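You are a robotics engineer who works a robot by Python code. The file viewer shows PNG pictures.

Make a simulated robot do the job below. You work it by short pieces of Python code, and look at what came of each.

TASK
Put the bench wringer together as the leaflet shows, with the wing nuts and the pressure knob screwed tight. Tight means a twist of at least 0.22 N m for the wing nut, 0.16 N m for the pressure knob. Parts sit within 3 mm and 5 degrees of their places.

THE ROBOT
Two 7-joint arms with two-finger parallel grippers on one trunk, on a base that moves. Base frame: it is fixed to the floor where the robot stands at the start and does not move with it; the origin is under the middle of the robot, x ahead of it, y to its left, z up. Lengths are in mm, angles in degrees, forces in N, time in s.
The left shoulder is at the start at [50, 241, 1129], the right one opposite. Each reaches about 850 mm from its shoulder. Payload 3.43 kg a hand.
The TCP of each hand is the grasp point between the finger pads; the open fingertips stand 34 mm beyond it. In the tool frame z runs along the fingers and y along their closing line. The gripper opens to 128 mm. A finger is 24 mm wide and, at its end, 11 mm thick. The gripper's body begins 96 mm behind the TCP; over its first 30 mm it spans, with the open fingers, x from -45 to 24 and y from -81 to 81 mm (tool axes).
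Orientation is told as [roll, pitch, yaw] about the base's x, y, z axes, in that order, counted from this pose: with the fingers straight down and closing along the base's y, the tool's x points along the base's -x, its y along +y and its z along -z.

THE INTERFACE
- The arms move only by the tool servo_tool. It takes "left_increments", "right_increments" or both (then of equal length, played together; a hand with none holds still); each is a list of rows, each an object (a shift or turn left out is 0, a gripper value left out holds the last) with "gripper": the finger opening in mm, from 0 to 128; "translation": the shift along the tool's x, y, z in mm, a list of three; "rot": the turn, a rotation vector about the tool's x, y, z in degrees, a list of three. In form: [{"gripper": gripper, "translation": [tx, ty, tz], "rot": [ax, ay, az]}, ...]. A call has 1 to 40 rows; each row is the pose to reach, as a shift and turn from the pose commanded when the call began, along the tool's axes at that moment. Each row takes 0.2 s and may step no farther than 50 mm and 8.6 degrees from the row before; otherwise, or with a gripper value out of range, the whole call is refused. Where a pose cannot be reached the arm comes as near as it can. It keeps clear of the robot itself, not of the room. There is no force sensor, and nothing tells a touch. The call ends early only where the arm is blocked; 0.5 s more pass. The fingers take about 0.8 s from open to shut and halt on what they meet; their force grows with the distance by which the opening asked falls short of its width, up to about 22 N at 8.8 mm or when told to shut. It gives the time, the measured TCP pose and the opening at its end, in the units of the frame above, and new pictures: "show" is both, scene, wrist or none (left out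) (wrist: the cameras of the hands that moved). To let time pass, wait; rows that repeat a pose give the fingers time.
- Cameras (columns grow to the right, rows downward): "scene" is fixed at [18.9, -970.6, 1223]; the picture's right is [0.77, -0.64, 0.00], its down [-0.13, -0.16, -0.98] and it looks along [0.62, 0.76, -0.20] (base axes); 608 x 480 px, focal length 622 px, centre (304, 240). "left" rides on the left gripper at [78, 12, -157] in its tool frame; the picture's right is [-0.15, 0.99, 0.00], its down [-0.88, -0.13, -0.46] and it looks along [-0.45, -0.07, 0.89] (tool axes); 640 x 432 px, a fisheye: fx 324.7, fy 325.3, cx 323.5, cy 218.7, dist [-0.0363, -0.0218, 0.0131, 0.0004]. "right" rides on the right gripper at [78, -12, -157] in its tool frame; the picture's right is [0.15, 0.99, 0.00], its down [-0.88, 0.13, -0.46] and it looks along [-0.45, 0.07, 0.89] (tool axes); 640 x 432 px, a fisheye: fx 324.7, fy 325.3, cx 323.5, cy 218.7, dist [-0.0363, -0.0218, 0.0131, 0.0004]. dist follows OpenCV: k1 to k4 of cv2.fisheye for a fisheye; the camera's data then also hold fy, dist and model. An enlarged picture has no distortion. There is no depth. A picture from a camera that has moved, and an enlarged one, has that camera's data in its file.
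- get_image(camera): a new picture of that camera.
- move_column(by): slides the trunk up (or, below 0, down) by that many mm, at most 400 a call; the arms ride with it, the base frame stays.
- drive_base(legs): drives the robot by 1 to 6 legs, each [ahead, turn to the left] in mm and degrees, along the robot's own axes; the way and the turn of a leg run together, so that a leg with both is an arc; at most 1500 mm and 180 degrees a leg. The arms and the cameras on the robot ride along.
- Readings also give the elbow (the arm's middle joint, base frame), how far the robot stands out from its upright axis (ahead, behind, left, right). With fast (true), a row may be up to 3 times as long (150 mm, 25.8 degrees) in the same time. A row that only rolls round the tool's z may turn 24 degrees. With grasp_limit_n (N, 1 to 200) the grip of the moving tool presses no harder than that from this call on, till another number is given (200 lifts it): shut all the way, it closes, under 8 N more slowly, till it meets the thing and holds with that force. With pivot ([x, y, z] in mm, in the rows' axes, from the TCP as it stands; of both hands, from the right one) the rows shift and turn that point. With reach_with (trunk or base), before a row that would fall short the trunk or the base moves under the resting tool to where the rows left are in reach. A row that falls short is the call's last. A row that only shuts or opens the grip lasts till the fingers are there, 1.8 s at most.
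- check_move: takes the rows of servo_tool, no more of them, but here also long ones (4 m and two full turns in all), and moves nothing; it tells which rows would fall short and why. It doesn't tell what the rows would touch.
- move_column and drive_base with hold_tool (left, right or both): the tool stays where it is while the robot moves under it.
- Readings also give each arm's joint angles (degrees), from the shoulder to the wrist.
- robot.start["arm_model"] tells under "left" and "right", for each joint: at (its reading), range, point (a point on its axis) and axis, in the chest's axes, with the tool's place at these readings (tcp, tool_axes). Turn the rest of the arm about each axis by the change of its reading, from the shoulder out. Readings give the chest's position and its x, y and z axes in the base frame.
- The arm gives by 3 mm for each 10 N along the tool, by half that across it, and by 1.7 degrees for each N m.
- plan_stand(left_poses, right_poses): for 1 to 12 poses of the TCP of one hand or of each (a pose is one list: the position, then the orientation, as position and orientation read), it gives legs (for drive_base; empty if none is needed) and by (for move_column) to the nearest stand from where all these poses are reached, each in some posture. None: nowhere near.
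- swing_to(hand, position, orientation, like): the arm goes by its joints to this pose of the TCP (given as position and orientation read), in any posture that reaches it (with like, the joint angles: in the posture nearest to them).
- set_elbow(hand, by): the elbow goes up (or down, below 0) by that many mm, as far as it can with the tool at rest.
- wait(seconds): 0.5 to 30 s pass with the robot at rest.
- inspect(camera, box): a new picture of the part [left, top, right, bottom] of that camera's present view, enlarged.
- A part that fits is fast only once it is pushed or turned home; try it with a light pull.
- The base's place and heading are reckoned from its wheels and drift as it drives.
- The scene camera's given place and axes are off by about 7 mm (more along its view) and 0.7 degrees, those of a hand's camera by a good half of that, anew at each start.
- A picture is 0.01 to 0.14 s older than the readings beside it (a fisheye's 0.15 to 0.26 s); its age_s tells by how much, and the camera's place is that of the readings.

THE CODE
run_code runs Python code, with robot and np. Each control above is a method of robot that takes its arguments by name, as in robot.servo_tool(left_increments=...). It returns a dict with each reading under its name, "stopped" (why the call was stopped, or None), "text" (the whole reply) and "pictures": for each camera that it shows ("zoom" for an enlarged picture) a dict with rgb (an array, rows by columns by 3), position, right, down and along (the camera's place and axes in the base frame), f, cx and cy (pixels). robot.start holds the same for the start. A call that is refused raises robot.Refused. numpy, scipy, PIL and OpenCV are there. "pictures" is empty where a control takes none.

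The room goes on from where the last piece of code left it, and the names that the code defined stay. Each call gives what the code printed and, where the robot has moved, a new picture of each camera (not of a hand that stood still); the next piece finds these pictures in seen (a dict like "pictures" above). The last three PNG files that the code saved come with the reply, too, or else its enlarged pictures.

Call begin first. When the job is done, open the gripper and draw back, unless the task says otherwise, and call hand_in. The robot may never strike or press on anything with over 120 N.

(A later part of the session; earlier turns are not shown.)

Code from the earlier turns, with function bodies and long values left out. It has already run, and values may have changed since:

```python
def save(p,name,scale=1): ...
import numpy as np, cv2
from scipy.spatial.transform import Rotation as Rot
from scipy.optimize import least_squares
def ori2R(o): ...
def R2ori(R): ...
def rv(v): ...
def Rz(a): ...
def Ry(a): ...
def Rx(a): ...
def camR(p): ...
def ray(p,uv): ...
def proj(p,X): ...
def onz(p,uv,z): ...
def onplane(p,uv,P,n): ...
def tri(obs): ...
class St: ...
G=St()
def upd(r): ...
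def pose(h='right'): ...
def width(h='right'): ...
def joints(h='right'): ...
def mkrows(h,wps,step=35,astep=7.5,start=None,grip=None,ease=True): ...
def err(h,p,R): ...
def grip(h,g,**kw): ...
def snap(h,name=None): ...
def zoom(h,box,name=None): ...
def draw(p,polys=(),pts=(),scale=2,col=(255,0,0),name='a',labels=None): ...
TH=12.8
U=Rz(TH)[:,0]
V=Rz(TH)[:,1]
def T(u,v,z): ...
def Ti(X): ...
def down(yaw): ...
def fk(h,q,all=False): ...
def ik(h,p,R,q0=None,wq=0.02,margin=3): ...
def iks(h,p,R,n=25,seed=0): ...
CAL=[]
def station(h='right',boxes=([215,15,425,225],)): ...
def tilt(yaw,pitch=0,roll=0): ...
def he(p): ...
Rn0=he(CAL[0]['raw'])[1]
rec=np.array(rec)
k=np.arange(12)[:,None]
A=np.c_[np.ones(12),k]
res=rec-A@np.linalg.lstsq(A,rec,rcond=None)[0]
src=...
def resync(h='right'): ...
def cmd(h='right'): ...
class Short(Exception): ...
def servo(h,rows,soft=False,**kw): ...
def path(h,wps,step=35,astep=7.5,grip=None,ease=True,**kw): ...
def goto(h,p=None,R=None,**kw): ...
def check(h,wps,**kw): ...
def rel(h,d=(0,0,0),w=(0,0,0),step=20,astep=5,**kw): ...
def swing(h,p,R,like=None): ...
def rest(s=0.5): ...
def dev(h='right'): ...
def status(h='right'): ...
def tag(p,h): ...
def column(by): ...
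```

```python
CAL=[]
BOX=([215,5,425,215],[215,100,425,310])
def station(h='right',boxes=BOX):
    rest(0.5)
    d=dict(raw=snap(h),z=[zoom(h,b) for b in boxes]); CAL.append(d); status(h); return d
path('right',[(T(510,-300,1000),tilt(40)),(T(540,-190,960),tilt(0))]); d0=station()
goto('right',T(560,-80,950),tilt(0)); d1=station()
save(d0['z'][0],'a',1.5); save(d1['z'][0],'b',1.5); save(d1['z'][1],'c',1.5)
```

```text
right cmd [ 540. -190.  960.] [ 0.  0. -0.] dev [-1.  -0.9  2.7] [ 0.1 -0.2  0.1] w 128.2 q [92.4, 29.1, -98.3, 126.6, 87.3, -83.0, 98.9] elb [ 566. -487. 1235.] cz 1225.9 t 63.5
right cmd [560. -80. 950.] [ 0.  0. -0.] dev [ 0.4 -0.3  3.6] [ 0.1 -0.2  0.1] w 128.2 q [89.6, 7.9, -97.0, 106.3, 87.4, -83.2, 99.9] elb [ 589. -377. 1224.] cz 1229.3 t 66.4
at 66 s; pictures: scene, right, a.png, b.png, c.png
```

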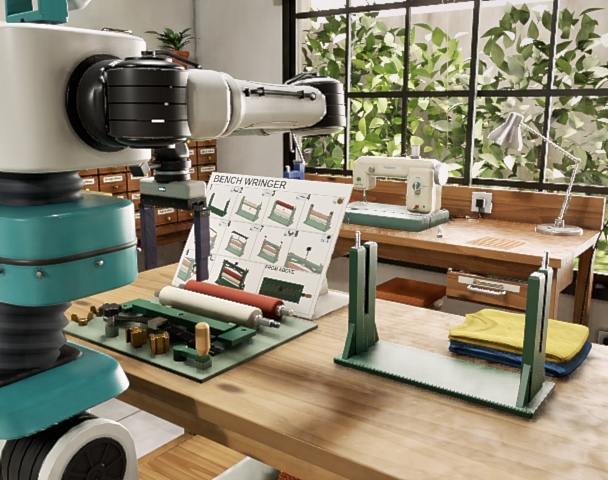

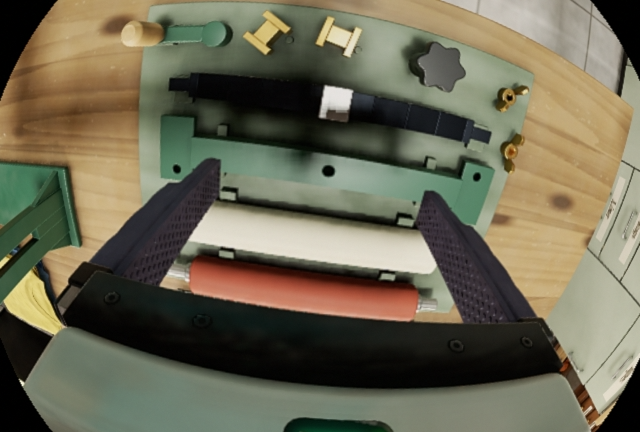

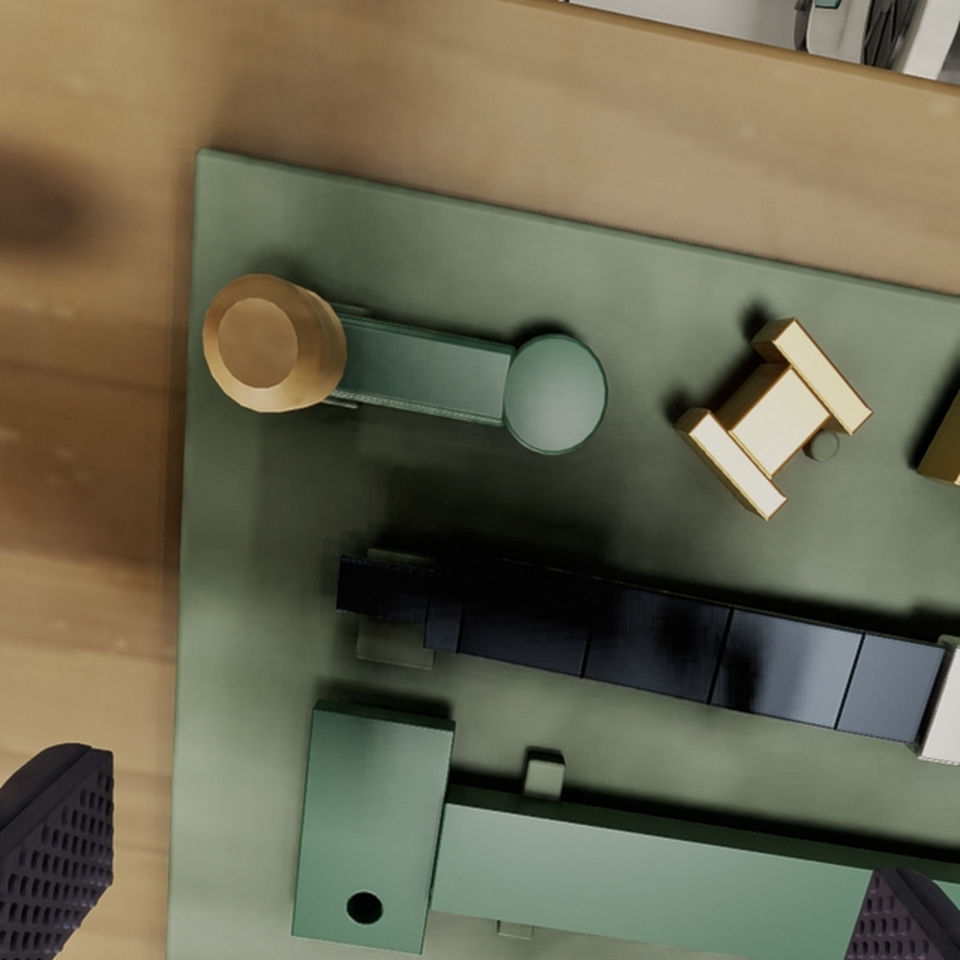

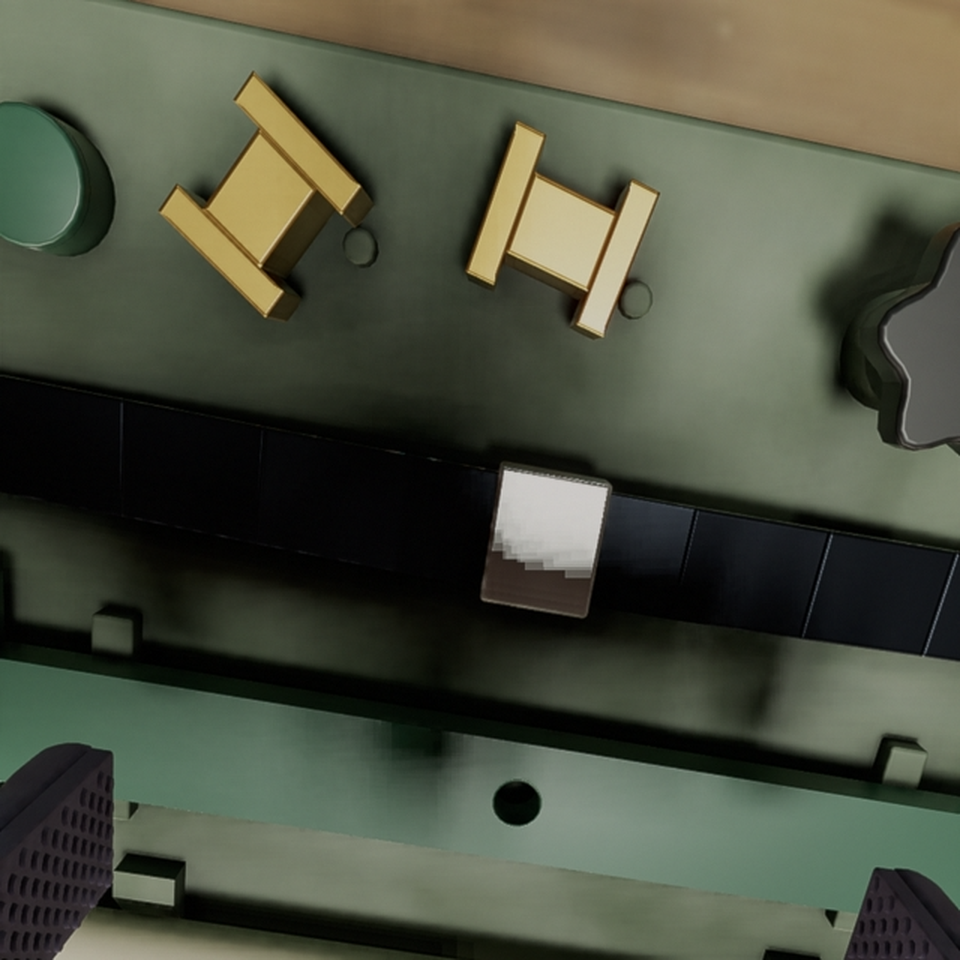

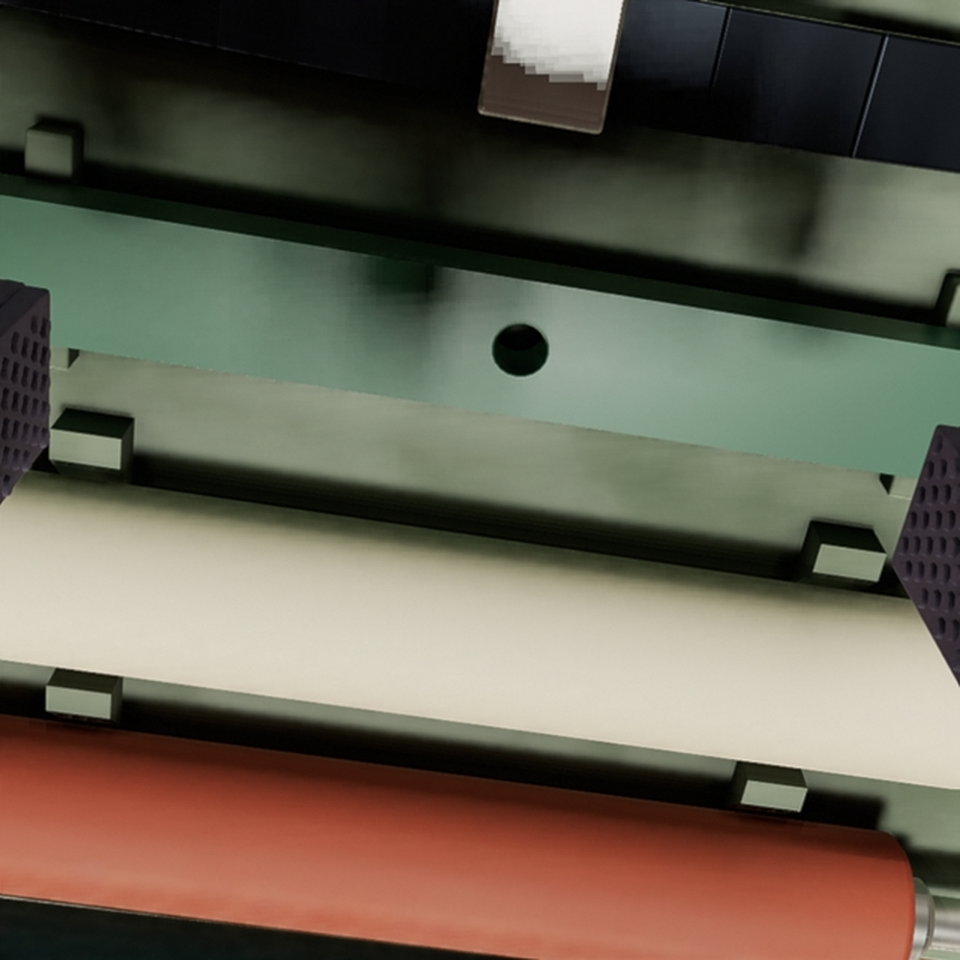

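```python
src=r'''
from matplotlib.path import Path as MPath
'''
OCC={'right':np.array([(222,156),(222,200),(165,285),(300,305),(460,320),(420,232),(415,186),(445,186),(530,312),(640,330),(640,432),(0,432),(0,280),(95,260),(160,185),(205,156)],np.float32)}
def visible(p,X,m=12):
    uv=proj(p,X); c=(np.array(X)-p['position'])@camR(p)
    if c[2]/np.linalg.norm(c)<0.55: return False
    if not(m<uv[0]<640-m and m<uv[1]<432-m): return False
    return cv2.pointPolygonTest(OCC['right'],(float(uv[0]),float(uv[1])),True)<-m
def zoomat(h,X,half=25,p=None,name=None):
    p=p or snap(h); uv=proj(p,X); s=p['f']*half/np.linalg.norm(np.array(X)-p['position'])
    s=max(s,12); H,W=p['rgb'].shape[:2]
    return zoom(h,[max(0,uv[0]-s),max(0,uv[1]-s),min(W,uv[0]+s),min(H,uv[1]+s)],name)
def rect(p,c,half,res=0.1,ax=None):
    # view on a plane through c (base frame); picture up = +u, right = -v
    hx,hy=(half,half) if np.isscalar(half) else half
    ex,ey=(-V,-U) if ax is None else ax
    xs=np.arange(-hx,hx+1e-6,res); ys=np.arange(-hy,hy+1e-6,res)
    X=c+xs[None,:,None]*ex+ys[:,None,None]*ey
    uv=proj(p,X).astype(np.float32)
    return cv2.remap(p['rgb'],uv[...,0]-PO,uv[...,1]-PO,cv2.INTER_CUBIC),X
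PO=0.0
def darkhole(p,c,half=12,res=0.1,frac=0.5):
    im,X=rect(p,c,half,res); g=cv2.GaussianBlur(im[...,1].astype(np.float32),(0,0),1.5)
    n=g.shape[0]; k=int(6/res); sub=g[n//2-k:n//2+k,n//2-k:n//2+k]; gs=cv2.GaussianBlur(sub,(0,0),10)
    iy,ix=np.unravel_index(gs.argmin(),gs.shape); iy+=n//2-k; ix+=n//2-k
    cen=np.array([ix,iy],float)
    for it in range(3):
        an=np.linspace(0,2*np.pi,60,endpoint=False); rr=np.arange(1.5/res if it else 0,(7.0 if it else 9.5)/res,0.5)
        xs=(cen[0]+np.outer(np.cos(an),rr)).astype(np.float32); ys=(cen[1]+np.outer(np.sin(an),rr)).astype(np.float32)
        pr=cv2.remap(g,xs,ys,cv2.INTER_LINEAR,borderMode=cv2.BORDER_REPLICATE); j=np.gradient(pr,axis=1).argmax(1)
        P=np.c_[xs[range(60),j],ys[range(60),j]]
        s=least_squares(lambda a:np.hypot(*(P-a[:2]).T)-a[2],[*P.mean(0),4.5/res],loss='cauchy',f_scale=1.5); cen=s.x[:2]
    Xc=X[0,0]+cen[0]*(X[0,1]-X[0,0])+cen[1]*(X[1,0]-X[0,0])
    return Xc,s.x[2]*res,np.median(abs(s.fun))*res
praw=d1['raw']
print(tri([(d0['z'][0],(365/1.5,907/1.5)),(praw,(177,168))]))
HOLES=[onz(praw,uv,828) for uv in [(177,168),(328,171),(476,177)]]
print([Ti(h) for h in HOLES])
```

```text
(array([624.12, -80.59, 832.08]), array([1.14, 1.14]))
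[array([ 591.14, -218.34,  828.  ]), array([576.14, -70.73, 828.  ]), array([556.21,  76.74, 828.  ])]
at 66 s; pictures: none, as the robot has not moved
```

```python
HOLES=[h+[0,0,3] for h in HOLES]
OBS=[]
def calstation():
    rest(0.5); p=snap('right'); d=dict(raw=p,z=[],obs=[])
    for i,X in enumerate(HOLES):
        if visible(p,X):
            z=zoomat('right',X,22,p); Xc,r,e=darkhole(z,X)
            d['z'].append(z); d['obs'].append((i,z,proj(z,Xc),r,e)); print('  ',i,Ti(Xc),round(r,2),round(e,2))
    OBS.append(d); status(); return d
calstation()
seq=[(T(590,-90,930),tilt(0,20)),(T(560,-130,930),tilt(-45,0)),(T(590,-170,930),tilt(-90,0)),(T(590,-80,1000),tilt(-90,15)),(T(600,-120,1020),tilt(0,0)),(T(600,-140,930),tilt(0,-15,0)),(T(570,-140,925),tilt(45,0)),(T(580,-60,930),tilt(90,0)),(T(590,-20,1000),tilt(90,-10))]
for P,R in seq:
    t=check('right',[(P,R)])
    if 'every' not in t: print(t); continue
    goto('right',P,R); calstation()
```

```text
1 [575.48 -70.08 831.  ] 6.06 0.1
   2 [555.35  76.3  831.  ] 4.84 0.07
right cmd [560. -80. 950.] [ 0.  0. -0.] dev [ 0.4 -0.3  3.5] [ 0.1 -0.2  0.1] w 128.2 q [89.6, 7.9, -97.0, 106.3, 87.4, -83.2, 99.9] elb [ 589. -377. 1224.] cz 1229.3 t 66.9
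   1 [575.95 -70.96 831.  ] 6.26 0.02
   2 [557.91  75.54 831.  ] 4.85 0.05
right cmd [590. -90. 930.] [ 0. 20. -0.] dev [-0.1  0.7  3.9] [0.19 0.1  0.13] w 128.2 q [82.2, 7.9, -93.6, 83.7, 102.5, -88.9, 76.4] elb [ 586. -376. 1187.] cz 1229.3 t 68.9
   0 [ 591.79 -216.2   831.  ] 4.83 0.03
   1 [575.65 -69.13 831.  ] 6.19 0.03
   2 [555.92  77.61 831.  ] 4.86 0.06
right cmd [ 560. -130.  930.] [ -0.   0. -45.] dev [ 0.4 -0.7  6.8] [-0.07  0.07 -0.1 ] w 128.2 q [89.0, 17.0, -100.3, 113.8, 84.8, -80.7, 143.7] elb [ 583. -427. 1224.] cz 1231.6 t 71.5
   0 [ 592.67 -213.12  831.  ] 4.84 0.06
   1 [574.58 -65.57 831.  ] 6.25 0.01
right cmd [ 590. -170.  930.] [  0.   0. -90.] dev [0.6 1.3 6.4] [0.1 0.1 0. ] w 128.2 q [56.9, 21.1, -66.5, 113.4, 64.4, -110.0, 172.6] elb [ 536. -453. 1078.] cz 1231.4 t 74.2
   1 [573.83 -68.57 831.  ] 6.17 0.03
   2 [555.97  78.48 831.  ] 5.01 0.12
right cmd [ 590.  -80. 1000.] [  0.  15. -90.] dev [ 0.  -1.   4.2] [-0.2   0.19  0.05] w 128.2 q [53.2, 7.3, -52.0, 110.7, 61.8, -113.2, 172.5] elb [ 535. -379. 1059.] cz 1232.6 t 77.0
   0 [ 591.84 -217.05  831.  ] 4.9 0.06
   1 [575.29 -69.91 831.  ] 5.97 0.11
   2 [556.58  75.31 831.  ] 4.83 0.07
right cmd [ 600. -120. 1020.] [ 0.  0. -0.] dev [-0.2  0.3  0.8] [0.2 0.2 0.1] w 128.2 q [86.4, 15.3, -80.8, 105.4, 89.1, -98.8, 91.0] elb [ 586. -417. 1210.] cz 1225.7 t 80.9
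   0 [ 592.02 -216.2   831.  ] 4.83 0.07
   1 [576.57 -67.62 831.  ] 5.92 0.06
   2 [556.24  77.01 831.  ] 4.83 0.03
right cmd [ 600. -140.  930.] [ -0. -15.   0.] dev [-0.5  0.2  3.2] [-0.1  -0.   -0.03] w 128.2 q [79.6, 19.2, -93.2, 118.6, 63.6, -91.9, 101.0] elb [ 575. -439. 1171.] cz 1225.7 t 83.4
   0 [ 593.41 -218.01  831.  ] 4.88 0.07
   1 [576.94 -67.71 831.  ] 5.92 0.04
right cmd [ 570. -140.  925.] [ 0.  0. 45.] dev [ 1.2 -0.   3.4] [-0.07 -0.07  0.  ] w 128.2 q [81.7, 19.7, -93.5, 113.3, 80.2, -87.3, 50.4] elb [ 581. -441. 1179.] cz 1225.8 t 86.1
   1 [576.24 -72.21 831.  ] 3.89 0.23
   2 [558.4   75.56 831.  ] 4.84 0.06
right cmd [580. -60. 930.] [ 0.  0. 90.] dev [ 0.5 -1.6  2.9] [-0.  -0.1  0. ] w 128.2 q [83.1, 4.8, -94.2, 98.7, 82.5, -86.4, 5.9] elb [ 588. -359. 1194.] cz 1229.4 t 88.6
   1 [576.23 -73.28 831.  ] 4.5 0.23
   2 [558.26  72.91 831.  ] 4.8 0.05
right cmd [ 590.  -20. 1000.] [  0. -10.  90.] dev [-0.7  0.9  4.7] [-0.1  -0.2  -0.13] w 128.2 q [88.3, 4.9, -85.9, 97.9, 87.9, -84.4, 4.4] elb [ 591. -360. 1216.] cz 1223.2 t 90.7
at 91 s; pictures: scene, right, 200_zoom.png, 205_zoom.png, 206_zoom.png
```

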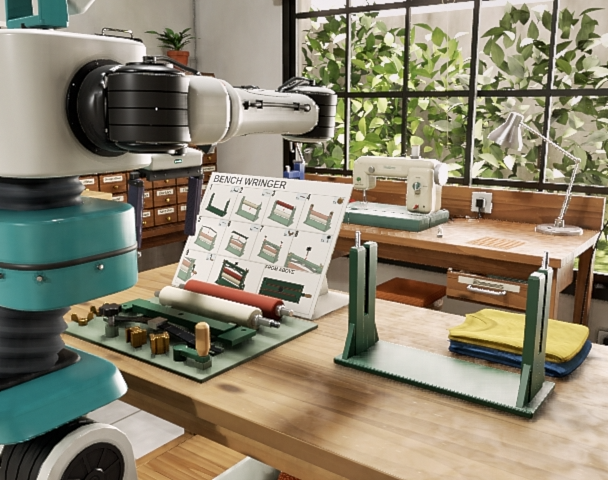

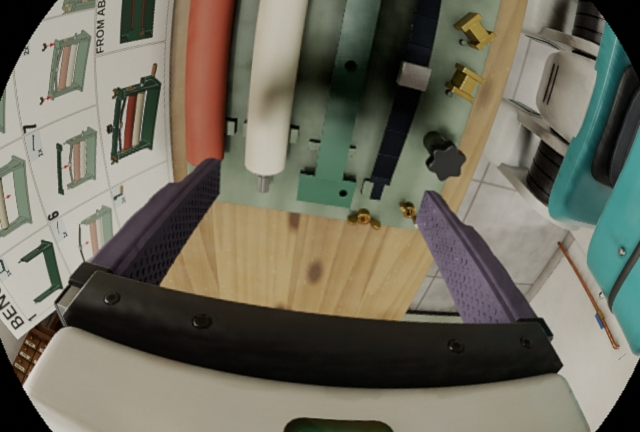

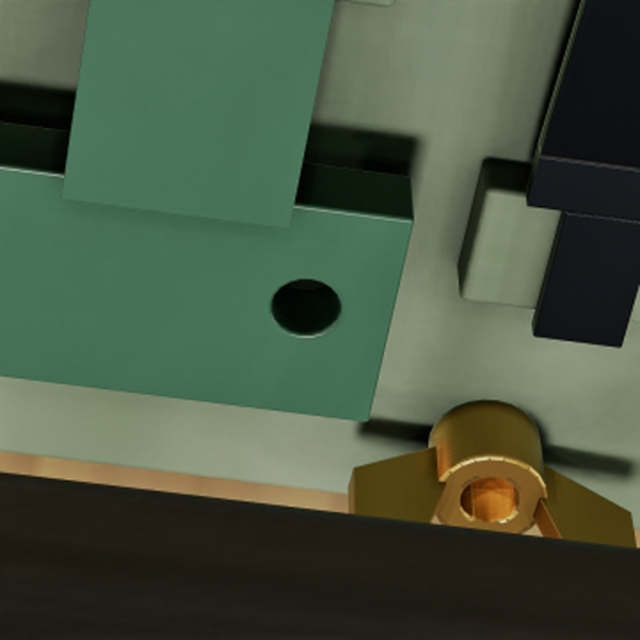

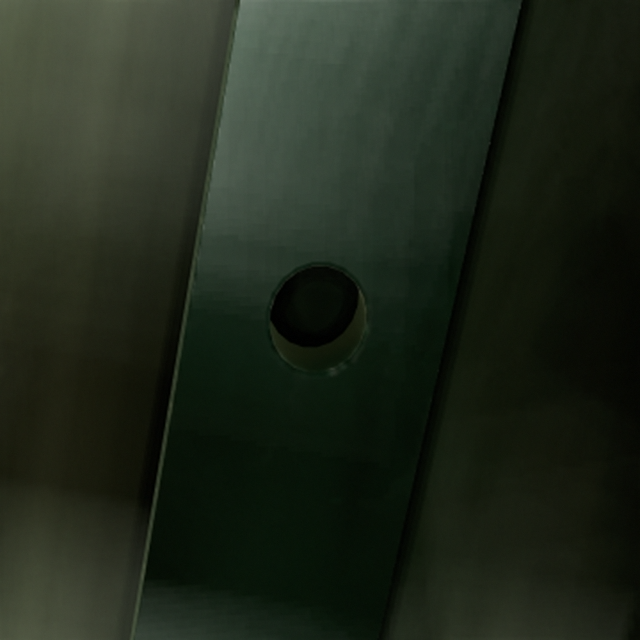

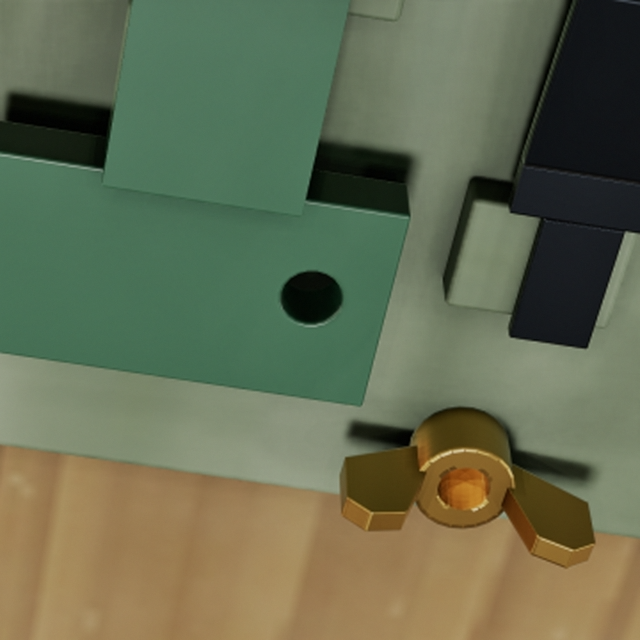

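```python
# nominal mount from the mean of all pictures
ps=[d['raw'] for d in OBS]+[d['raw'] for d in CAL]
TN=np.mean([he(p)[0] for p in ps],0); RN=Rot.from_matrix([he(p)[1] for p in ps]).mean().as_matrix()
print(TN,np.std([he(p)[0] for p in ps],0),RN, np.std([np.degrees(Rot.from_matrix(he(p)[1]@RN.T).as_rotvec()) for p in ps],0))
def fused(p):
    Rc=camR(p['raw'])@RN.T
    R=Rot.from_matrix([Rc,p['tR']]).mean(weights=[4,1]).as_matrix()
    pc=p['raw']['position']-R@TN
    return (pc+p['tp'])/2,R
def setcam(p,P,R,hx):
    q=dict(p); q['position']=P+R@(TN+hx[:3]); M=R@rv(hx[3:6])@RN; q['right'],q['down'],q['along']=M.T; return q
def ba(OBS,npts,X0,fixhe=None):
    F=[fused(d['raw']) for d in OBS]; n=len(OBS)
    def f(x):
        hx=x[:6] if fixhe is None else fixhe; X=x[6:6+3*npts].reshape(-1,3); D=x[6+3*npts:].reshape(n,6); r=[x[:3]/3,x[3:6]/0.3]
        for d,(P,R),e in zip(OBS,F,D):
            r+= [e[:3]/0.45,e[3:]/0.05]
            for i,z,uv,rad,er in d['obs']:
                if er>0.12 or (i==1 and rad<5.5): continue
                q=setcam(z,P+e[:3],rv(e[3:])@R,hx); o,dd=ray(q,uv)
                r.append(np.cross(X[i]-o,dd)/(0.12 if i!=1 else 0.3))
        return np.concatenate(r)
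    s=least_squares(f,np.r_[np.zeros(6),np.ravel(X0),np.zeros(6*n)],loss='soft_l1',f_scale=2)
    C=np.linalg.inv(s.jac.T@s.jac)
    return s,np.sqrt(np.diag(C))
s,sd=ba(OBS,3,HOLES)
print('he',s.x[:6],sd[:6]); print(Ti(s.x[6:15].reshape(3,3)),sd[6:15]); print(s.cost)
D=s.x[15:].reshape(-1,6)
for d,e in zip(OBS,D):
    p=d['raw']; P,R=fused(p); G.r['chest position'],G.r['chest axes'],sv=p['chest'][0],p['chest'][1],(G.r['chest position'],G.r['chest axes'])
    f=fk('right',p['q'])[0]; G.r['chest position'],G.r['chest axes']=sv
    print(e,'true-cmd',Ti(P+e[:3]-p['cmd'][0]),'true-fk',Ti(P+e[:3]-f),p['chest'][0])
```

```text
[  78.11  -10.43 -156.73] [1.23 1.58 0.78] [[ 0.15 -0.88 -0.45]
 [ 0.99  0.13  0.07]
 [-0.   -0.46  0.89]] [0.08 0.07 0.07]
he [-2.79  0.38  3.77  0.11 -0.04 -0.71] [0.85 0.85 1.11 0.15 0.14 0.18]
[[ 595.48 -215.63  830.07]
 [ 575.99  -70.66  836.  ]
 [ 556.66   75.19  828.53]] [0.46 0.46 1.44 0.26 0.31 1.45 0.61 0.76 1.51]
7.7826360332710065
[ 0.46 -0.08  0.02 -0.   -0.01 -0.01] true-cmd [0.6  0.37 3.52] true-fk [ 0.08 -2.16  0.44] [246.3, -66.7, 1229.3]
[-0.42  0.08 -0.16 -0.01  0.01 -0.  ] true-cmd [-0.28  1.07  3.91] true-fk [-0.08 -1.95  0.53] [246.3, -66.7, 1229.3]
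[-0.08  0.25  0.04  0.01  0.    0.01] true-cmd [-0.73 -0.32  7.05] true-fk [-1.69  0.18  0.53] [247.7, -68.2, 1231.6]
[ 0.1  -0.44 -0.02 -0.01 -0.   -0.01] true-cmd [-1.04  1.45  6.5 ] true-fk [-1.97  0.84  1.03] [247.7, -68.2, 1231.4]
[ 0.1   0.08 -0.01  0.   -0.   -0.  ] true-cmd [-0.78 -0.21  4.28] true-fk [-1.45  0.92 -1.21] [246.7, -68.6, 1232.6]
[-0.17  0.16  0.03  0.    0.01  0.03] true-cmd [-0.3   0.72  0.23] true-fk [-0.52  0.34  0.61] [247.3, -68.2, 1225.7]
[-0.14 -0.3   0.12 -0.    0.01 -0.  ] true-cmd [-0.43  0.05  3.55] true-fk [-0.25 -0.36  0.7 ] [247.3, -68.2, 1225.7]
[-0.09 -0.   -0.11 -0.    0.   -0.  ] true-cmd [0.49 0.68 3.47] true-fk [-0.32  0.19  0.24] [247.3, -68.2, 1225.8]
[-0.08  0.19  0.17  0.01  0.    0.  ] true-cmd [-0.16  0.07  3.99] true-fk [0.37 0.71 1.09] [247.3, -68.5, 1229.4]
[ 0.36  0.02 -0.08 -0.   -0.01 -0.01] true-cmd [0.27 1.38 4.29] true-fk [0.25 1.54 0.13] [246.4, -68.3, 1223.2]
at 91 s; pictures: none, as the robot has not moved
```

```python
HX=s.x[:6].copy()
def cal(p,P=None,R=None):
    P0,R0_=fused(p); return setcam(p,P0 if P is None else P,R0_ if R is None else R,HX)
def intool(p): return setcam(p,np.zeros(3),np.eye(3),HX)
goto('right',T(560,-150,1000),tilt(60))
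FI={}
for g in (128,60,20,0):
    grip('right',g); rest(0.5)
    box={128:[150,120,490,260],60:[240,130,400,260],20:[270,140,370,240],0:[270,140,370,240]}[g]
    FI[g]=zoom('right',box); print(g,width())
def fingerpolys(w):
    out=[]
    for sgn in(-1,1):
        y=sgn*w/2; out.append([(12,y,-30),(12,y,34),(-12,y,34),(-12,y,-30)]); out.append([(12,y,34),(12,y+sgn*11,34),(-12,y+sgn*11,34),(-12,y,34)])
    return out
for g,n in ((128,'a'),(60,'b'),(0,'c')):
    draw(intool(FI[g]),fingerpolys(FI[g]['w']),[(0,0,0),(0,0,34)],scale=1.6,name=n)
```

```text
128 128.2
60 59.4
20 19.8
0 0.0
at 98 s; pictures: scene, right, a.png, b.png, c.png
```

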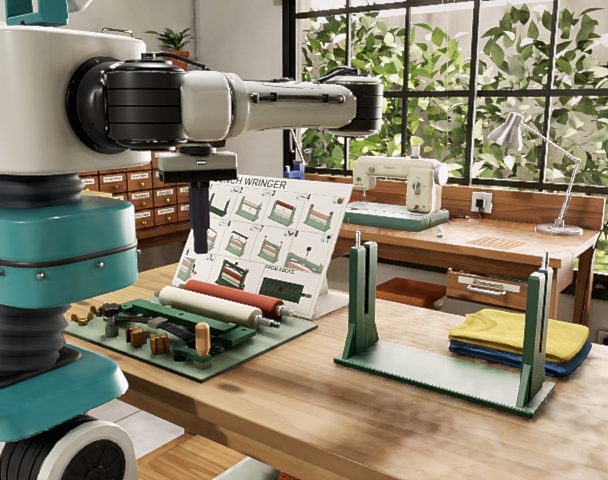

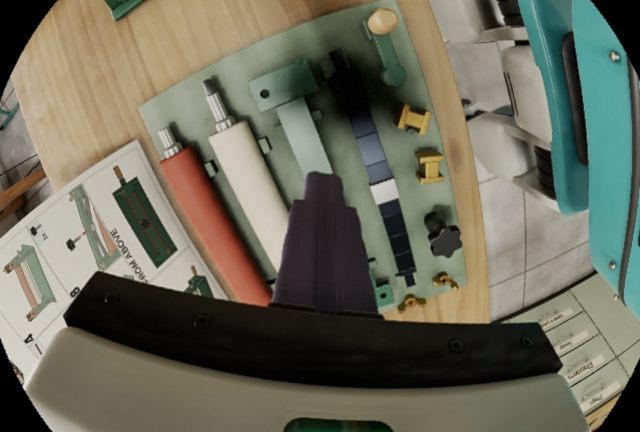

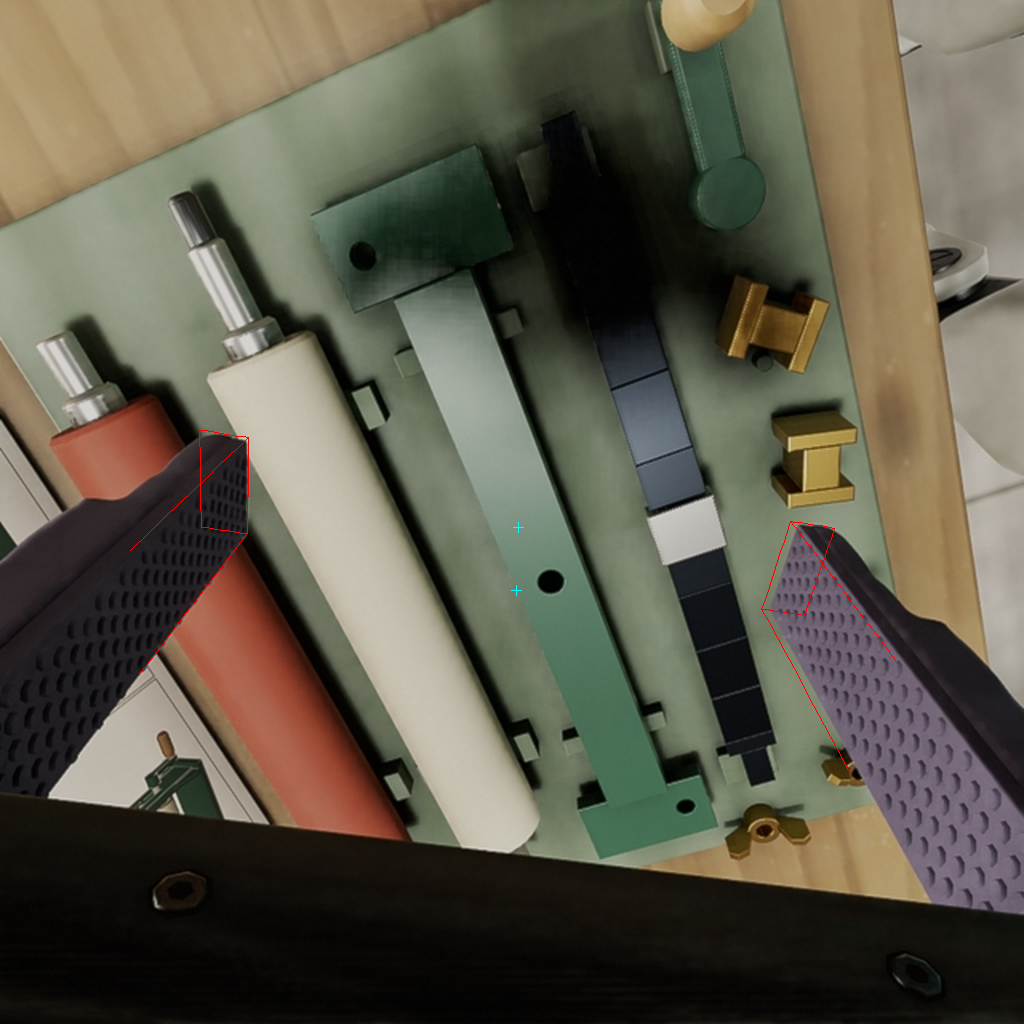

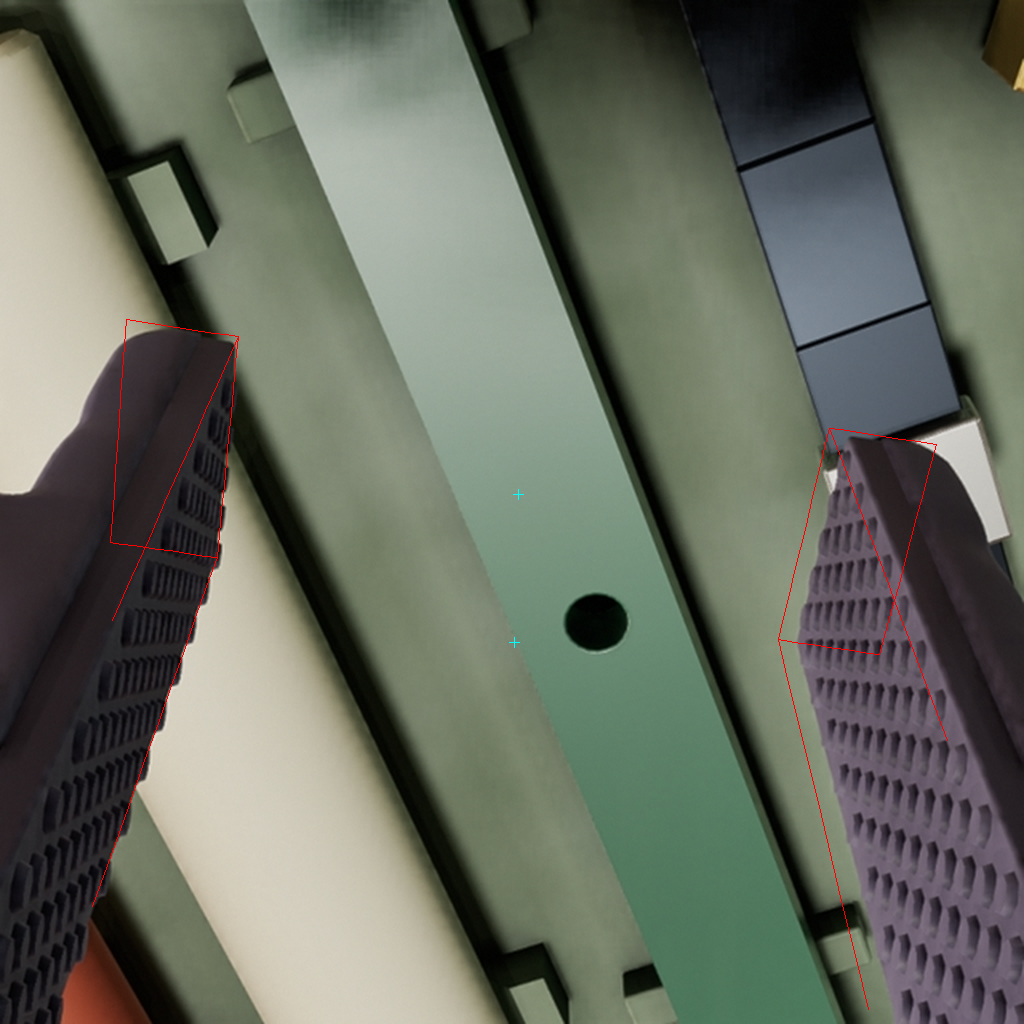

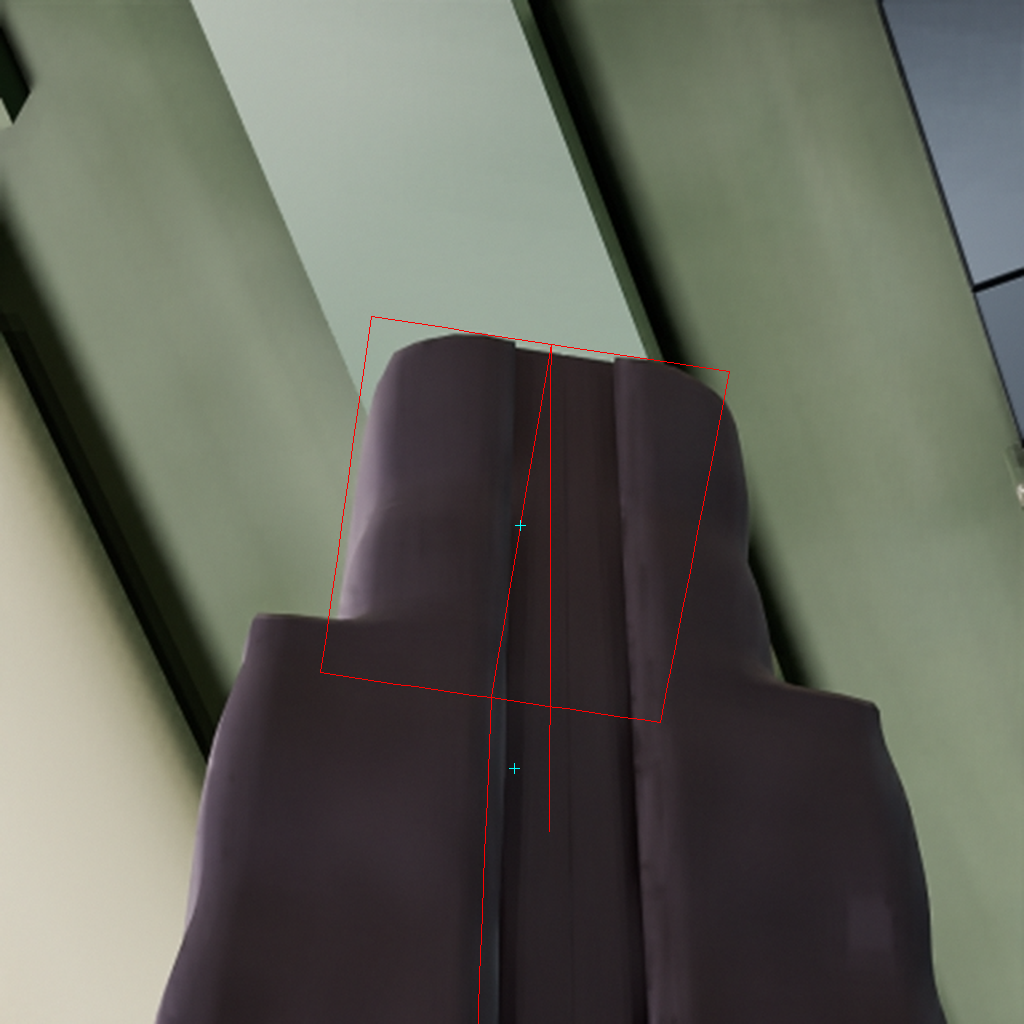

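```python
grip('right',128)
SW=[]
for P in (T(575,-170,915),T(575,-150,1010)):
    goto('right',P,tilt(-50)); rest(1)
    n0=len(OBS)
    for k in range(7):
        if k: servo('right',[dict(rot=[0,0,-17.5]),dict(rot=[0,0,-35.])])
        calstation()
    SW.append(list(range(n0,len(OBS))))
    goto('right',None,tilt(60))
```

```text
0 [ 593.98 -215.6   831.  ] 4.9 0.05
   1 [577.64 -67.12 831.  ] 6.13 0.08
right cmd [ 575. -170.  915.] [  0.   0. -50.] dev [-1.1 -0.2  3.4] [-0.  -0.  -0.1] w 128.1 q [78.5, 25.4, -92.3, 115.8, 77.5, -88.1, 142.2] elb [ 568. -469. 1167.] cz 1228.5 t 104.7
   0 [ 592.74 -218.18  831.  ] 4.92 0.06
   1 [577.2  -68.66 831.  ] 5.99 0.01
   2 [557.39  76.17 831.  ] 4.82 0.03
right cmd [ 575. -170.  915.] [  0.   0. -15.] dev [-1.1 -0.4  3.4] [-0.1   0.03 -0.1 ] w 128.1 q [80.5, 25.3, -94.7, 115.8, 78.5, -86.0, 107.7] elb [ 571. -469. 1180.] cz 1228.7 t 105.9
   0 [ 594.38 -218.23  831.  ] 4.96 0.07
   2 [558.61  74.38 831.  ] 4.78 0.04
right cmd [ 575. -170.  915.] [ 0.  0. 20.] dev [-0.7  0.4  3.9] [-0.15 -0.16 -0.1 ] w 128.1 q [81.9, 25.1, -95.8, 115.9, 79.2, -85.0, 73.0] elb [ 571. -470. 1183.] cz 1228.7 t 107.3
   0 [ 594.07 -217.5   831.  ] 4.46 0.11
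   1 [577.57 -66.99 831.  ] 5.86 0.05
right cmd [ 575. -170.  915.] [ 0.  0. 55.] dev [-0.8  1.4  4.2] [-0.08  0.06  0.1 ] w 128.1 q [83.7, 25.0, -97.9, 115.9, 80.2, -83.0, 38.2] elb [ 572. -470. 1196.] cz 1231.0 t 108.5
   0 [ 595.7  -218.02  831.  ] 4.39 0.1
   1 [578.03 -65.49 831.  ] 5.89 0.05
right cmd [ 575. -170.  915.] [ 0.  0. 90.] dev [-2.2  0.9  3. ] [ 0.1  0.1 -0.1] w 128.1 q [84.5, 24.9, -99.0, 115.7, 80.5, -81.9, 3.4] elb [ 571. -469. 1199.] cz 1231.0 t 110.6
   0 [ 597.05 -215.92  831.  ] 5.17 0.02
   1 [578.17 -65.34 831.  ] 5.88 0.06
right cmd [ 575. -170.  915.] [  0.   0. 125.] dev [-2.1  0.6  2.8] [-0.  -0.  -0.1] w 128.1 q [86.3, 24.6, -100.9, 115.7, 81.6, -80.4, -31.4] elb [ 572. -466. 1208.] cz 1230.5 t 111.8
   0 [ 596.92 -216.29  831.  ] 5.03 0.07
right cmd [ 575. -170.  915.] [  0.   0. 160.] dev [-0.1 -0.3  4. ] [-0.28  0.1   0.1 ] w 128.1 q [88.0, 24.2, -102.6, 115.7, 82.5, -78.9, -66.3] elb [ 576. -463. 1216.] cz 1230.1 t 113.3
   0 [ 593.54 -215.07  831.  ] 4.87 0.06
   1 [576.7  -68.36 831.  ] 6.17 0.03
right cmd [ 575. -150. 1010.] [  0.   0. -50.] dev [0.8 1.1 3.3] [-0.22 -0.05 -0.1 ] w 128.1 q [89.7, 21.6, -86.5, 114.8, 91.2, -93.3, 144.6] elb [ 580. -451. 1232.] cz 1232.2 t 121.9
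   0 [ 591.23 -216.59  831.  ] 4.89 0.06
   1 [575.2  -69.31 831.  ] 6.08 0.07
   2 [556.37  75.68 831.  ] 4.83 0.03
right cmd [ 575. -150. 1010.] [  0.   0. -15.] dev [0.8 0.8 3.8] [-0.22 -0.04 -0.1 ] w 128.1 q [89.0, 21.6, -85.8, 114.9, 90.8, -94.1, 109.8] elb [ 576. -451. 1230.] cz 1232.2 t 123.2
   0 [ 592.74 -218.58  831.  ] 4.94 0.07
   1 [576.21 -70.38 831.  ] 5.92 0.04
   2 [557.    73.45 831.  ] 4.79 0.04
right cmd [ 575. -150. 1010.] [ 0.  0. 20.] dev [0.7 0.9 3.8] [-0.06 -0.13 -0.2 ] w 128.1 q [89.2, 21.6, -85.9, 115.0, 90.9, -93.9, 74.9] elb [ 582. -452. 1230.] cz 1232.0 t 124.5
   0 [ 595.54 -217.98  831.  ] 4.91 0.09
   1 [578.21 -69.14 831.  ] 5.89 0.04
   2 [559.62  74.16 831.  ] 4.8 0.05
right cmd [ 575. -150. 1010.] [ 0.  0. 55.] dev [ 1.  -0.2  3.9] [ 0.08 -0.06 -0.2 ] w 128.1 q [88.6, 21.6, -85.1, 114.9, 90.5, -94.5, 39.8] elb [ 578. -453. 1225.] cz 1232.0 t 125.8
   0 [ 596.33 -218.88  831.  ] 5.18 0.03
   1 [578.61 -69.46 831.  ] 5.87 0.03
right cmd [ 575. -150. 1010.] [ 0.  0. 90.] dev [ 0.8 -0.5  3.4] [ 0.2 -0.  -0.2] w 128.1 q [88.9, 21.7, -85.1, 114.9, 91.0, -94.4, 4.7] elb [ 579. -449. 1228.] cz 1229.5 t 127.2
   0 [ 597.03 -216.68  831.  ] 5.15 0.03
   1 [578.28 -67.4  831.  ] 5.89 0.05
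   2 [561.41  76.71 831.  ] 4.8 0.05
right cmd [ 575. -150. 1010.] [  0.   0. 125.] dev [-1.3  0.4  3.9] [0.11 0.2  0.  ] w 128.1 q [88.8, 21.6, -85.4, 114.8, 90.9, -94.1, -30.2] elb [ 578. -450. 1227.] cz 1232.6 t 128.5
   0 [ 597.04 -215.57  831.  ] 5.08 0.04
   1 [577.78 -67.43 831.  ] 6.04 0.07
right cmd [ 575. -150. 1010.] [  0.   0. 160.] dev [-0.5  0.6  4.9] [-0.03  0.22  0.1 ] w 128.1 q [88.1, 21.5, -84.8, 114.7, 90.6, -94.9, -65.6] elb [ 577. -449. 1224.] cz 1232.6 t 130.0
at 133 s; pictures: scene, right, 294_zoom.png, 298_zoom.png, 299_zoom.png
```

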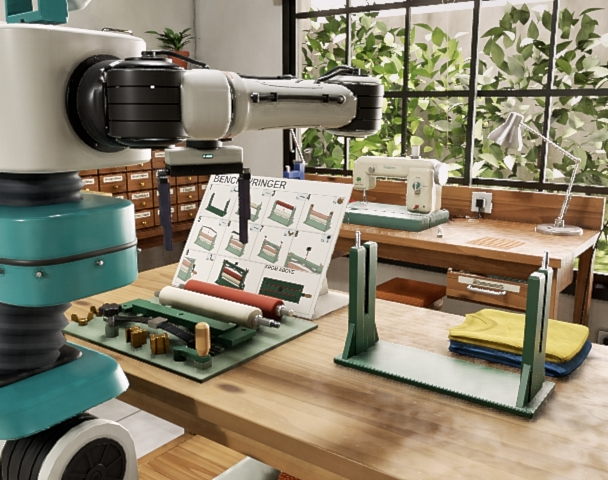

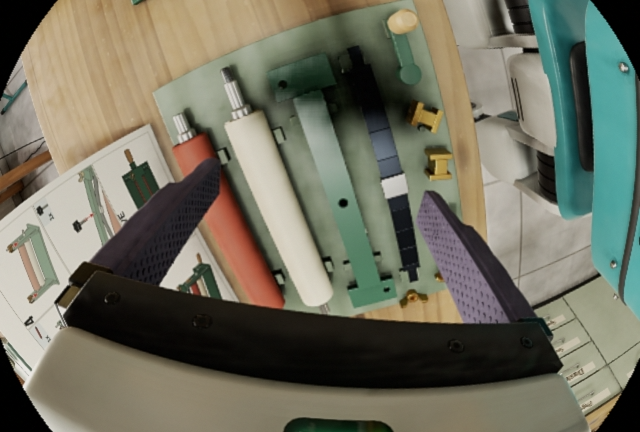

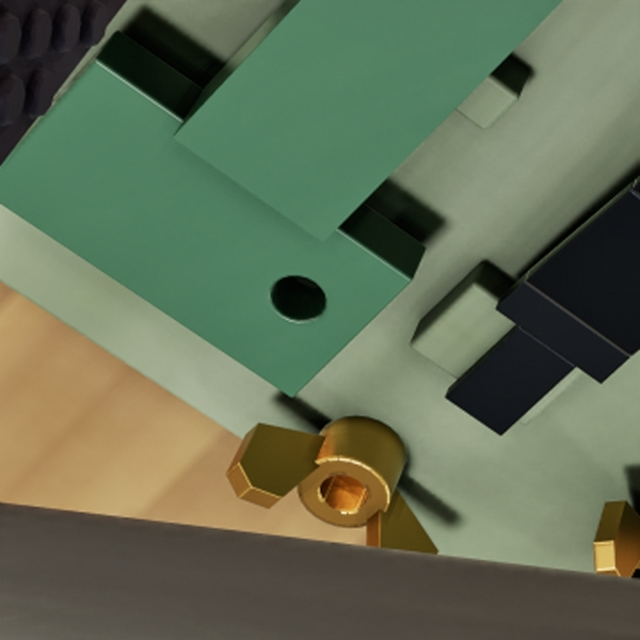

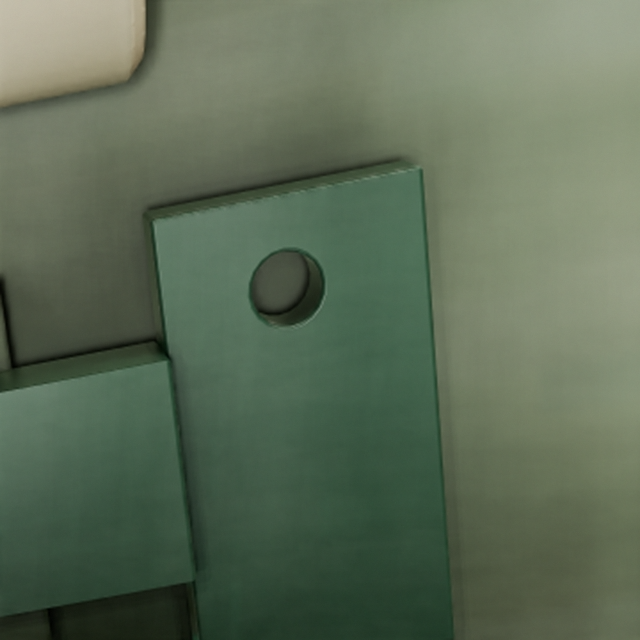

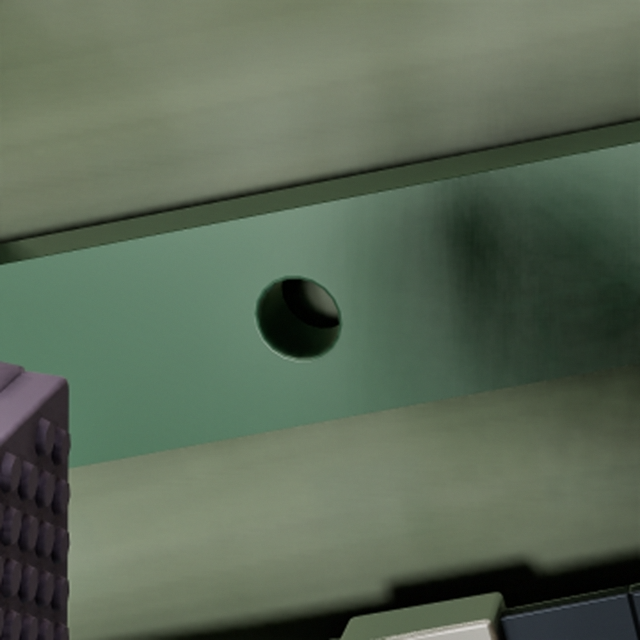

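```python
def ba2(OBS,fing=True):
    F=[fused(d['raw']) for d in OBS]; n=len(OBS); npts=3
    items=[]
    for k,d in enumerate(OBS):
        for i,z,uv,rad,er in d['obs']:
            if er>0.095 or (i==1 and rad<5.5): continue
            items.append((k,i,camR(z).T@ray(z,uv)[1]))
    fo=[]
    if fing:
        for g,uv,X in [(0,(565,354),(12,0,34)),(60,(235,344),(12,-30.2,34)),(60,(850,436),(12,30.2,34)),(128,(246,440),(12,-64.6,34)),(128,(799,524),(12,64.6,34))]:
            fo.append((camR(FI[g]).T@ray(FI[g],(np.array(uv)+.5)/1.6-.5)[1],np.array(X,float)))
    def f(x):
        hx=x[:6]; X=x[6:15].reshape(-1,3); D=x[15:].reshape(n,6); r=[x[:3]/3,x[3:6]/0.3,(D[:,:3]/0.45).ravel(),(D[:,3:]/0.05).ravel(),[(X[0,2]-X[2,2])/0.2]]
        Rs=Rot.from_rotvec(np.radians(D[:,3:])).as_matrix(); M=rv(hx[3:])@RN
        for k,i,dc in items:
            R=Rs[k]@F[k][1]; o=F[k][0]+D[k,:3]+R@(TN+hx[:3])
            r.append(np.cross(X[i]-o,R@M@dc)/(0.12 if i!=1 else 0.3))
        for dc,Xf in fo: r.append(np.cross(Xf-TN-hx[:3],M@dc)/0.6)
        return np.concatenate(r)
    s=least_squares(f,np.r_[HX,np.ravel(HOLES),np.zeros(6*n)],loss='soft_l1',f_scale=2)
    return s,np.sqrt(np.diag(np.linalg.inv(s.jac.T@s.jac)))
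for fing in (False,True):
    s,sd=ba2(OBS,fing); print('he',s.x[:6],sd[:6],s.cost); print(Ti(s.x[6:15].reshape(3,3)))
    q=setcam(FI[0],np.zeros(3),np.eye(3),s.x[:6]); print('tip line',onplane(q,(np.array((565,354))+.5)/1.6-.5,(0,0,34),(0,0,1)))
    print(s.fun[-15:]*0.6)
print(s.x[15:].reshape(-1,6).std(0))
```

```text
he [-2.05 -0.44  4.05 -0.05 -0.16 -0.72] [0.49 0.46 1.   0.08 0.08 0.13] 31.457324517043794
[[ 595.68 -215.91  829.17]
 [ 576.13  -70.6   835.33]
 [ 556.68   74.82  829.12]]
tip line [11.95  0.62 34.  ]
[-0.07 -0.12  0.01  0.04 -0.08 -0.04  0.16  0.2   0.09  0.04 -0.   -0.    0.09  0.15  0.01]
he [-2.21 -0.8   5.04 -0.1  -0.15 -0.73] [0.41 0.4  0.67 0.07 0.07 0.12] 34.81864148160395
[[ 595.69 -215.83  828.52]
 [ 576.14  -70.68  834.65]
 [ 556.7    74.68  828.48]]
tip line [12.15  0.4  34.  ]
[-0.38  0.15 -0.14  0.09 -0.11  0.02 -0.94  0.1  -0.34  0.15  0.04  0.07 -0.74  0.2  -0.33]
[0.42 0.4  0.18 0.01 0.01 0.02]
at 133 s; pictures: none, as the robot has not moved
```

```python
HX=s.x[:6].copy(); HOLES=s.x[6:15].reshape(3,3).copy()
save(zoom('scene',[118,318,178,366]),'a',1.6)
save(zoom('scene',[160,312,236,376]),'b',1.6)
save(zoom('scene',[240,296,304,346]),'c',1.6)
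```

```text
at 133 s; pictures: a.png, b.png, c.png
```

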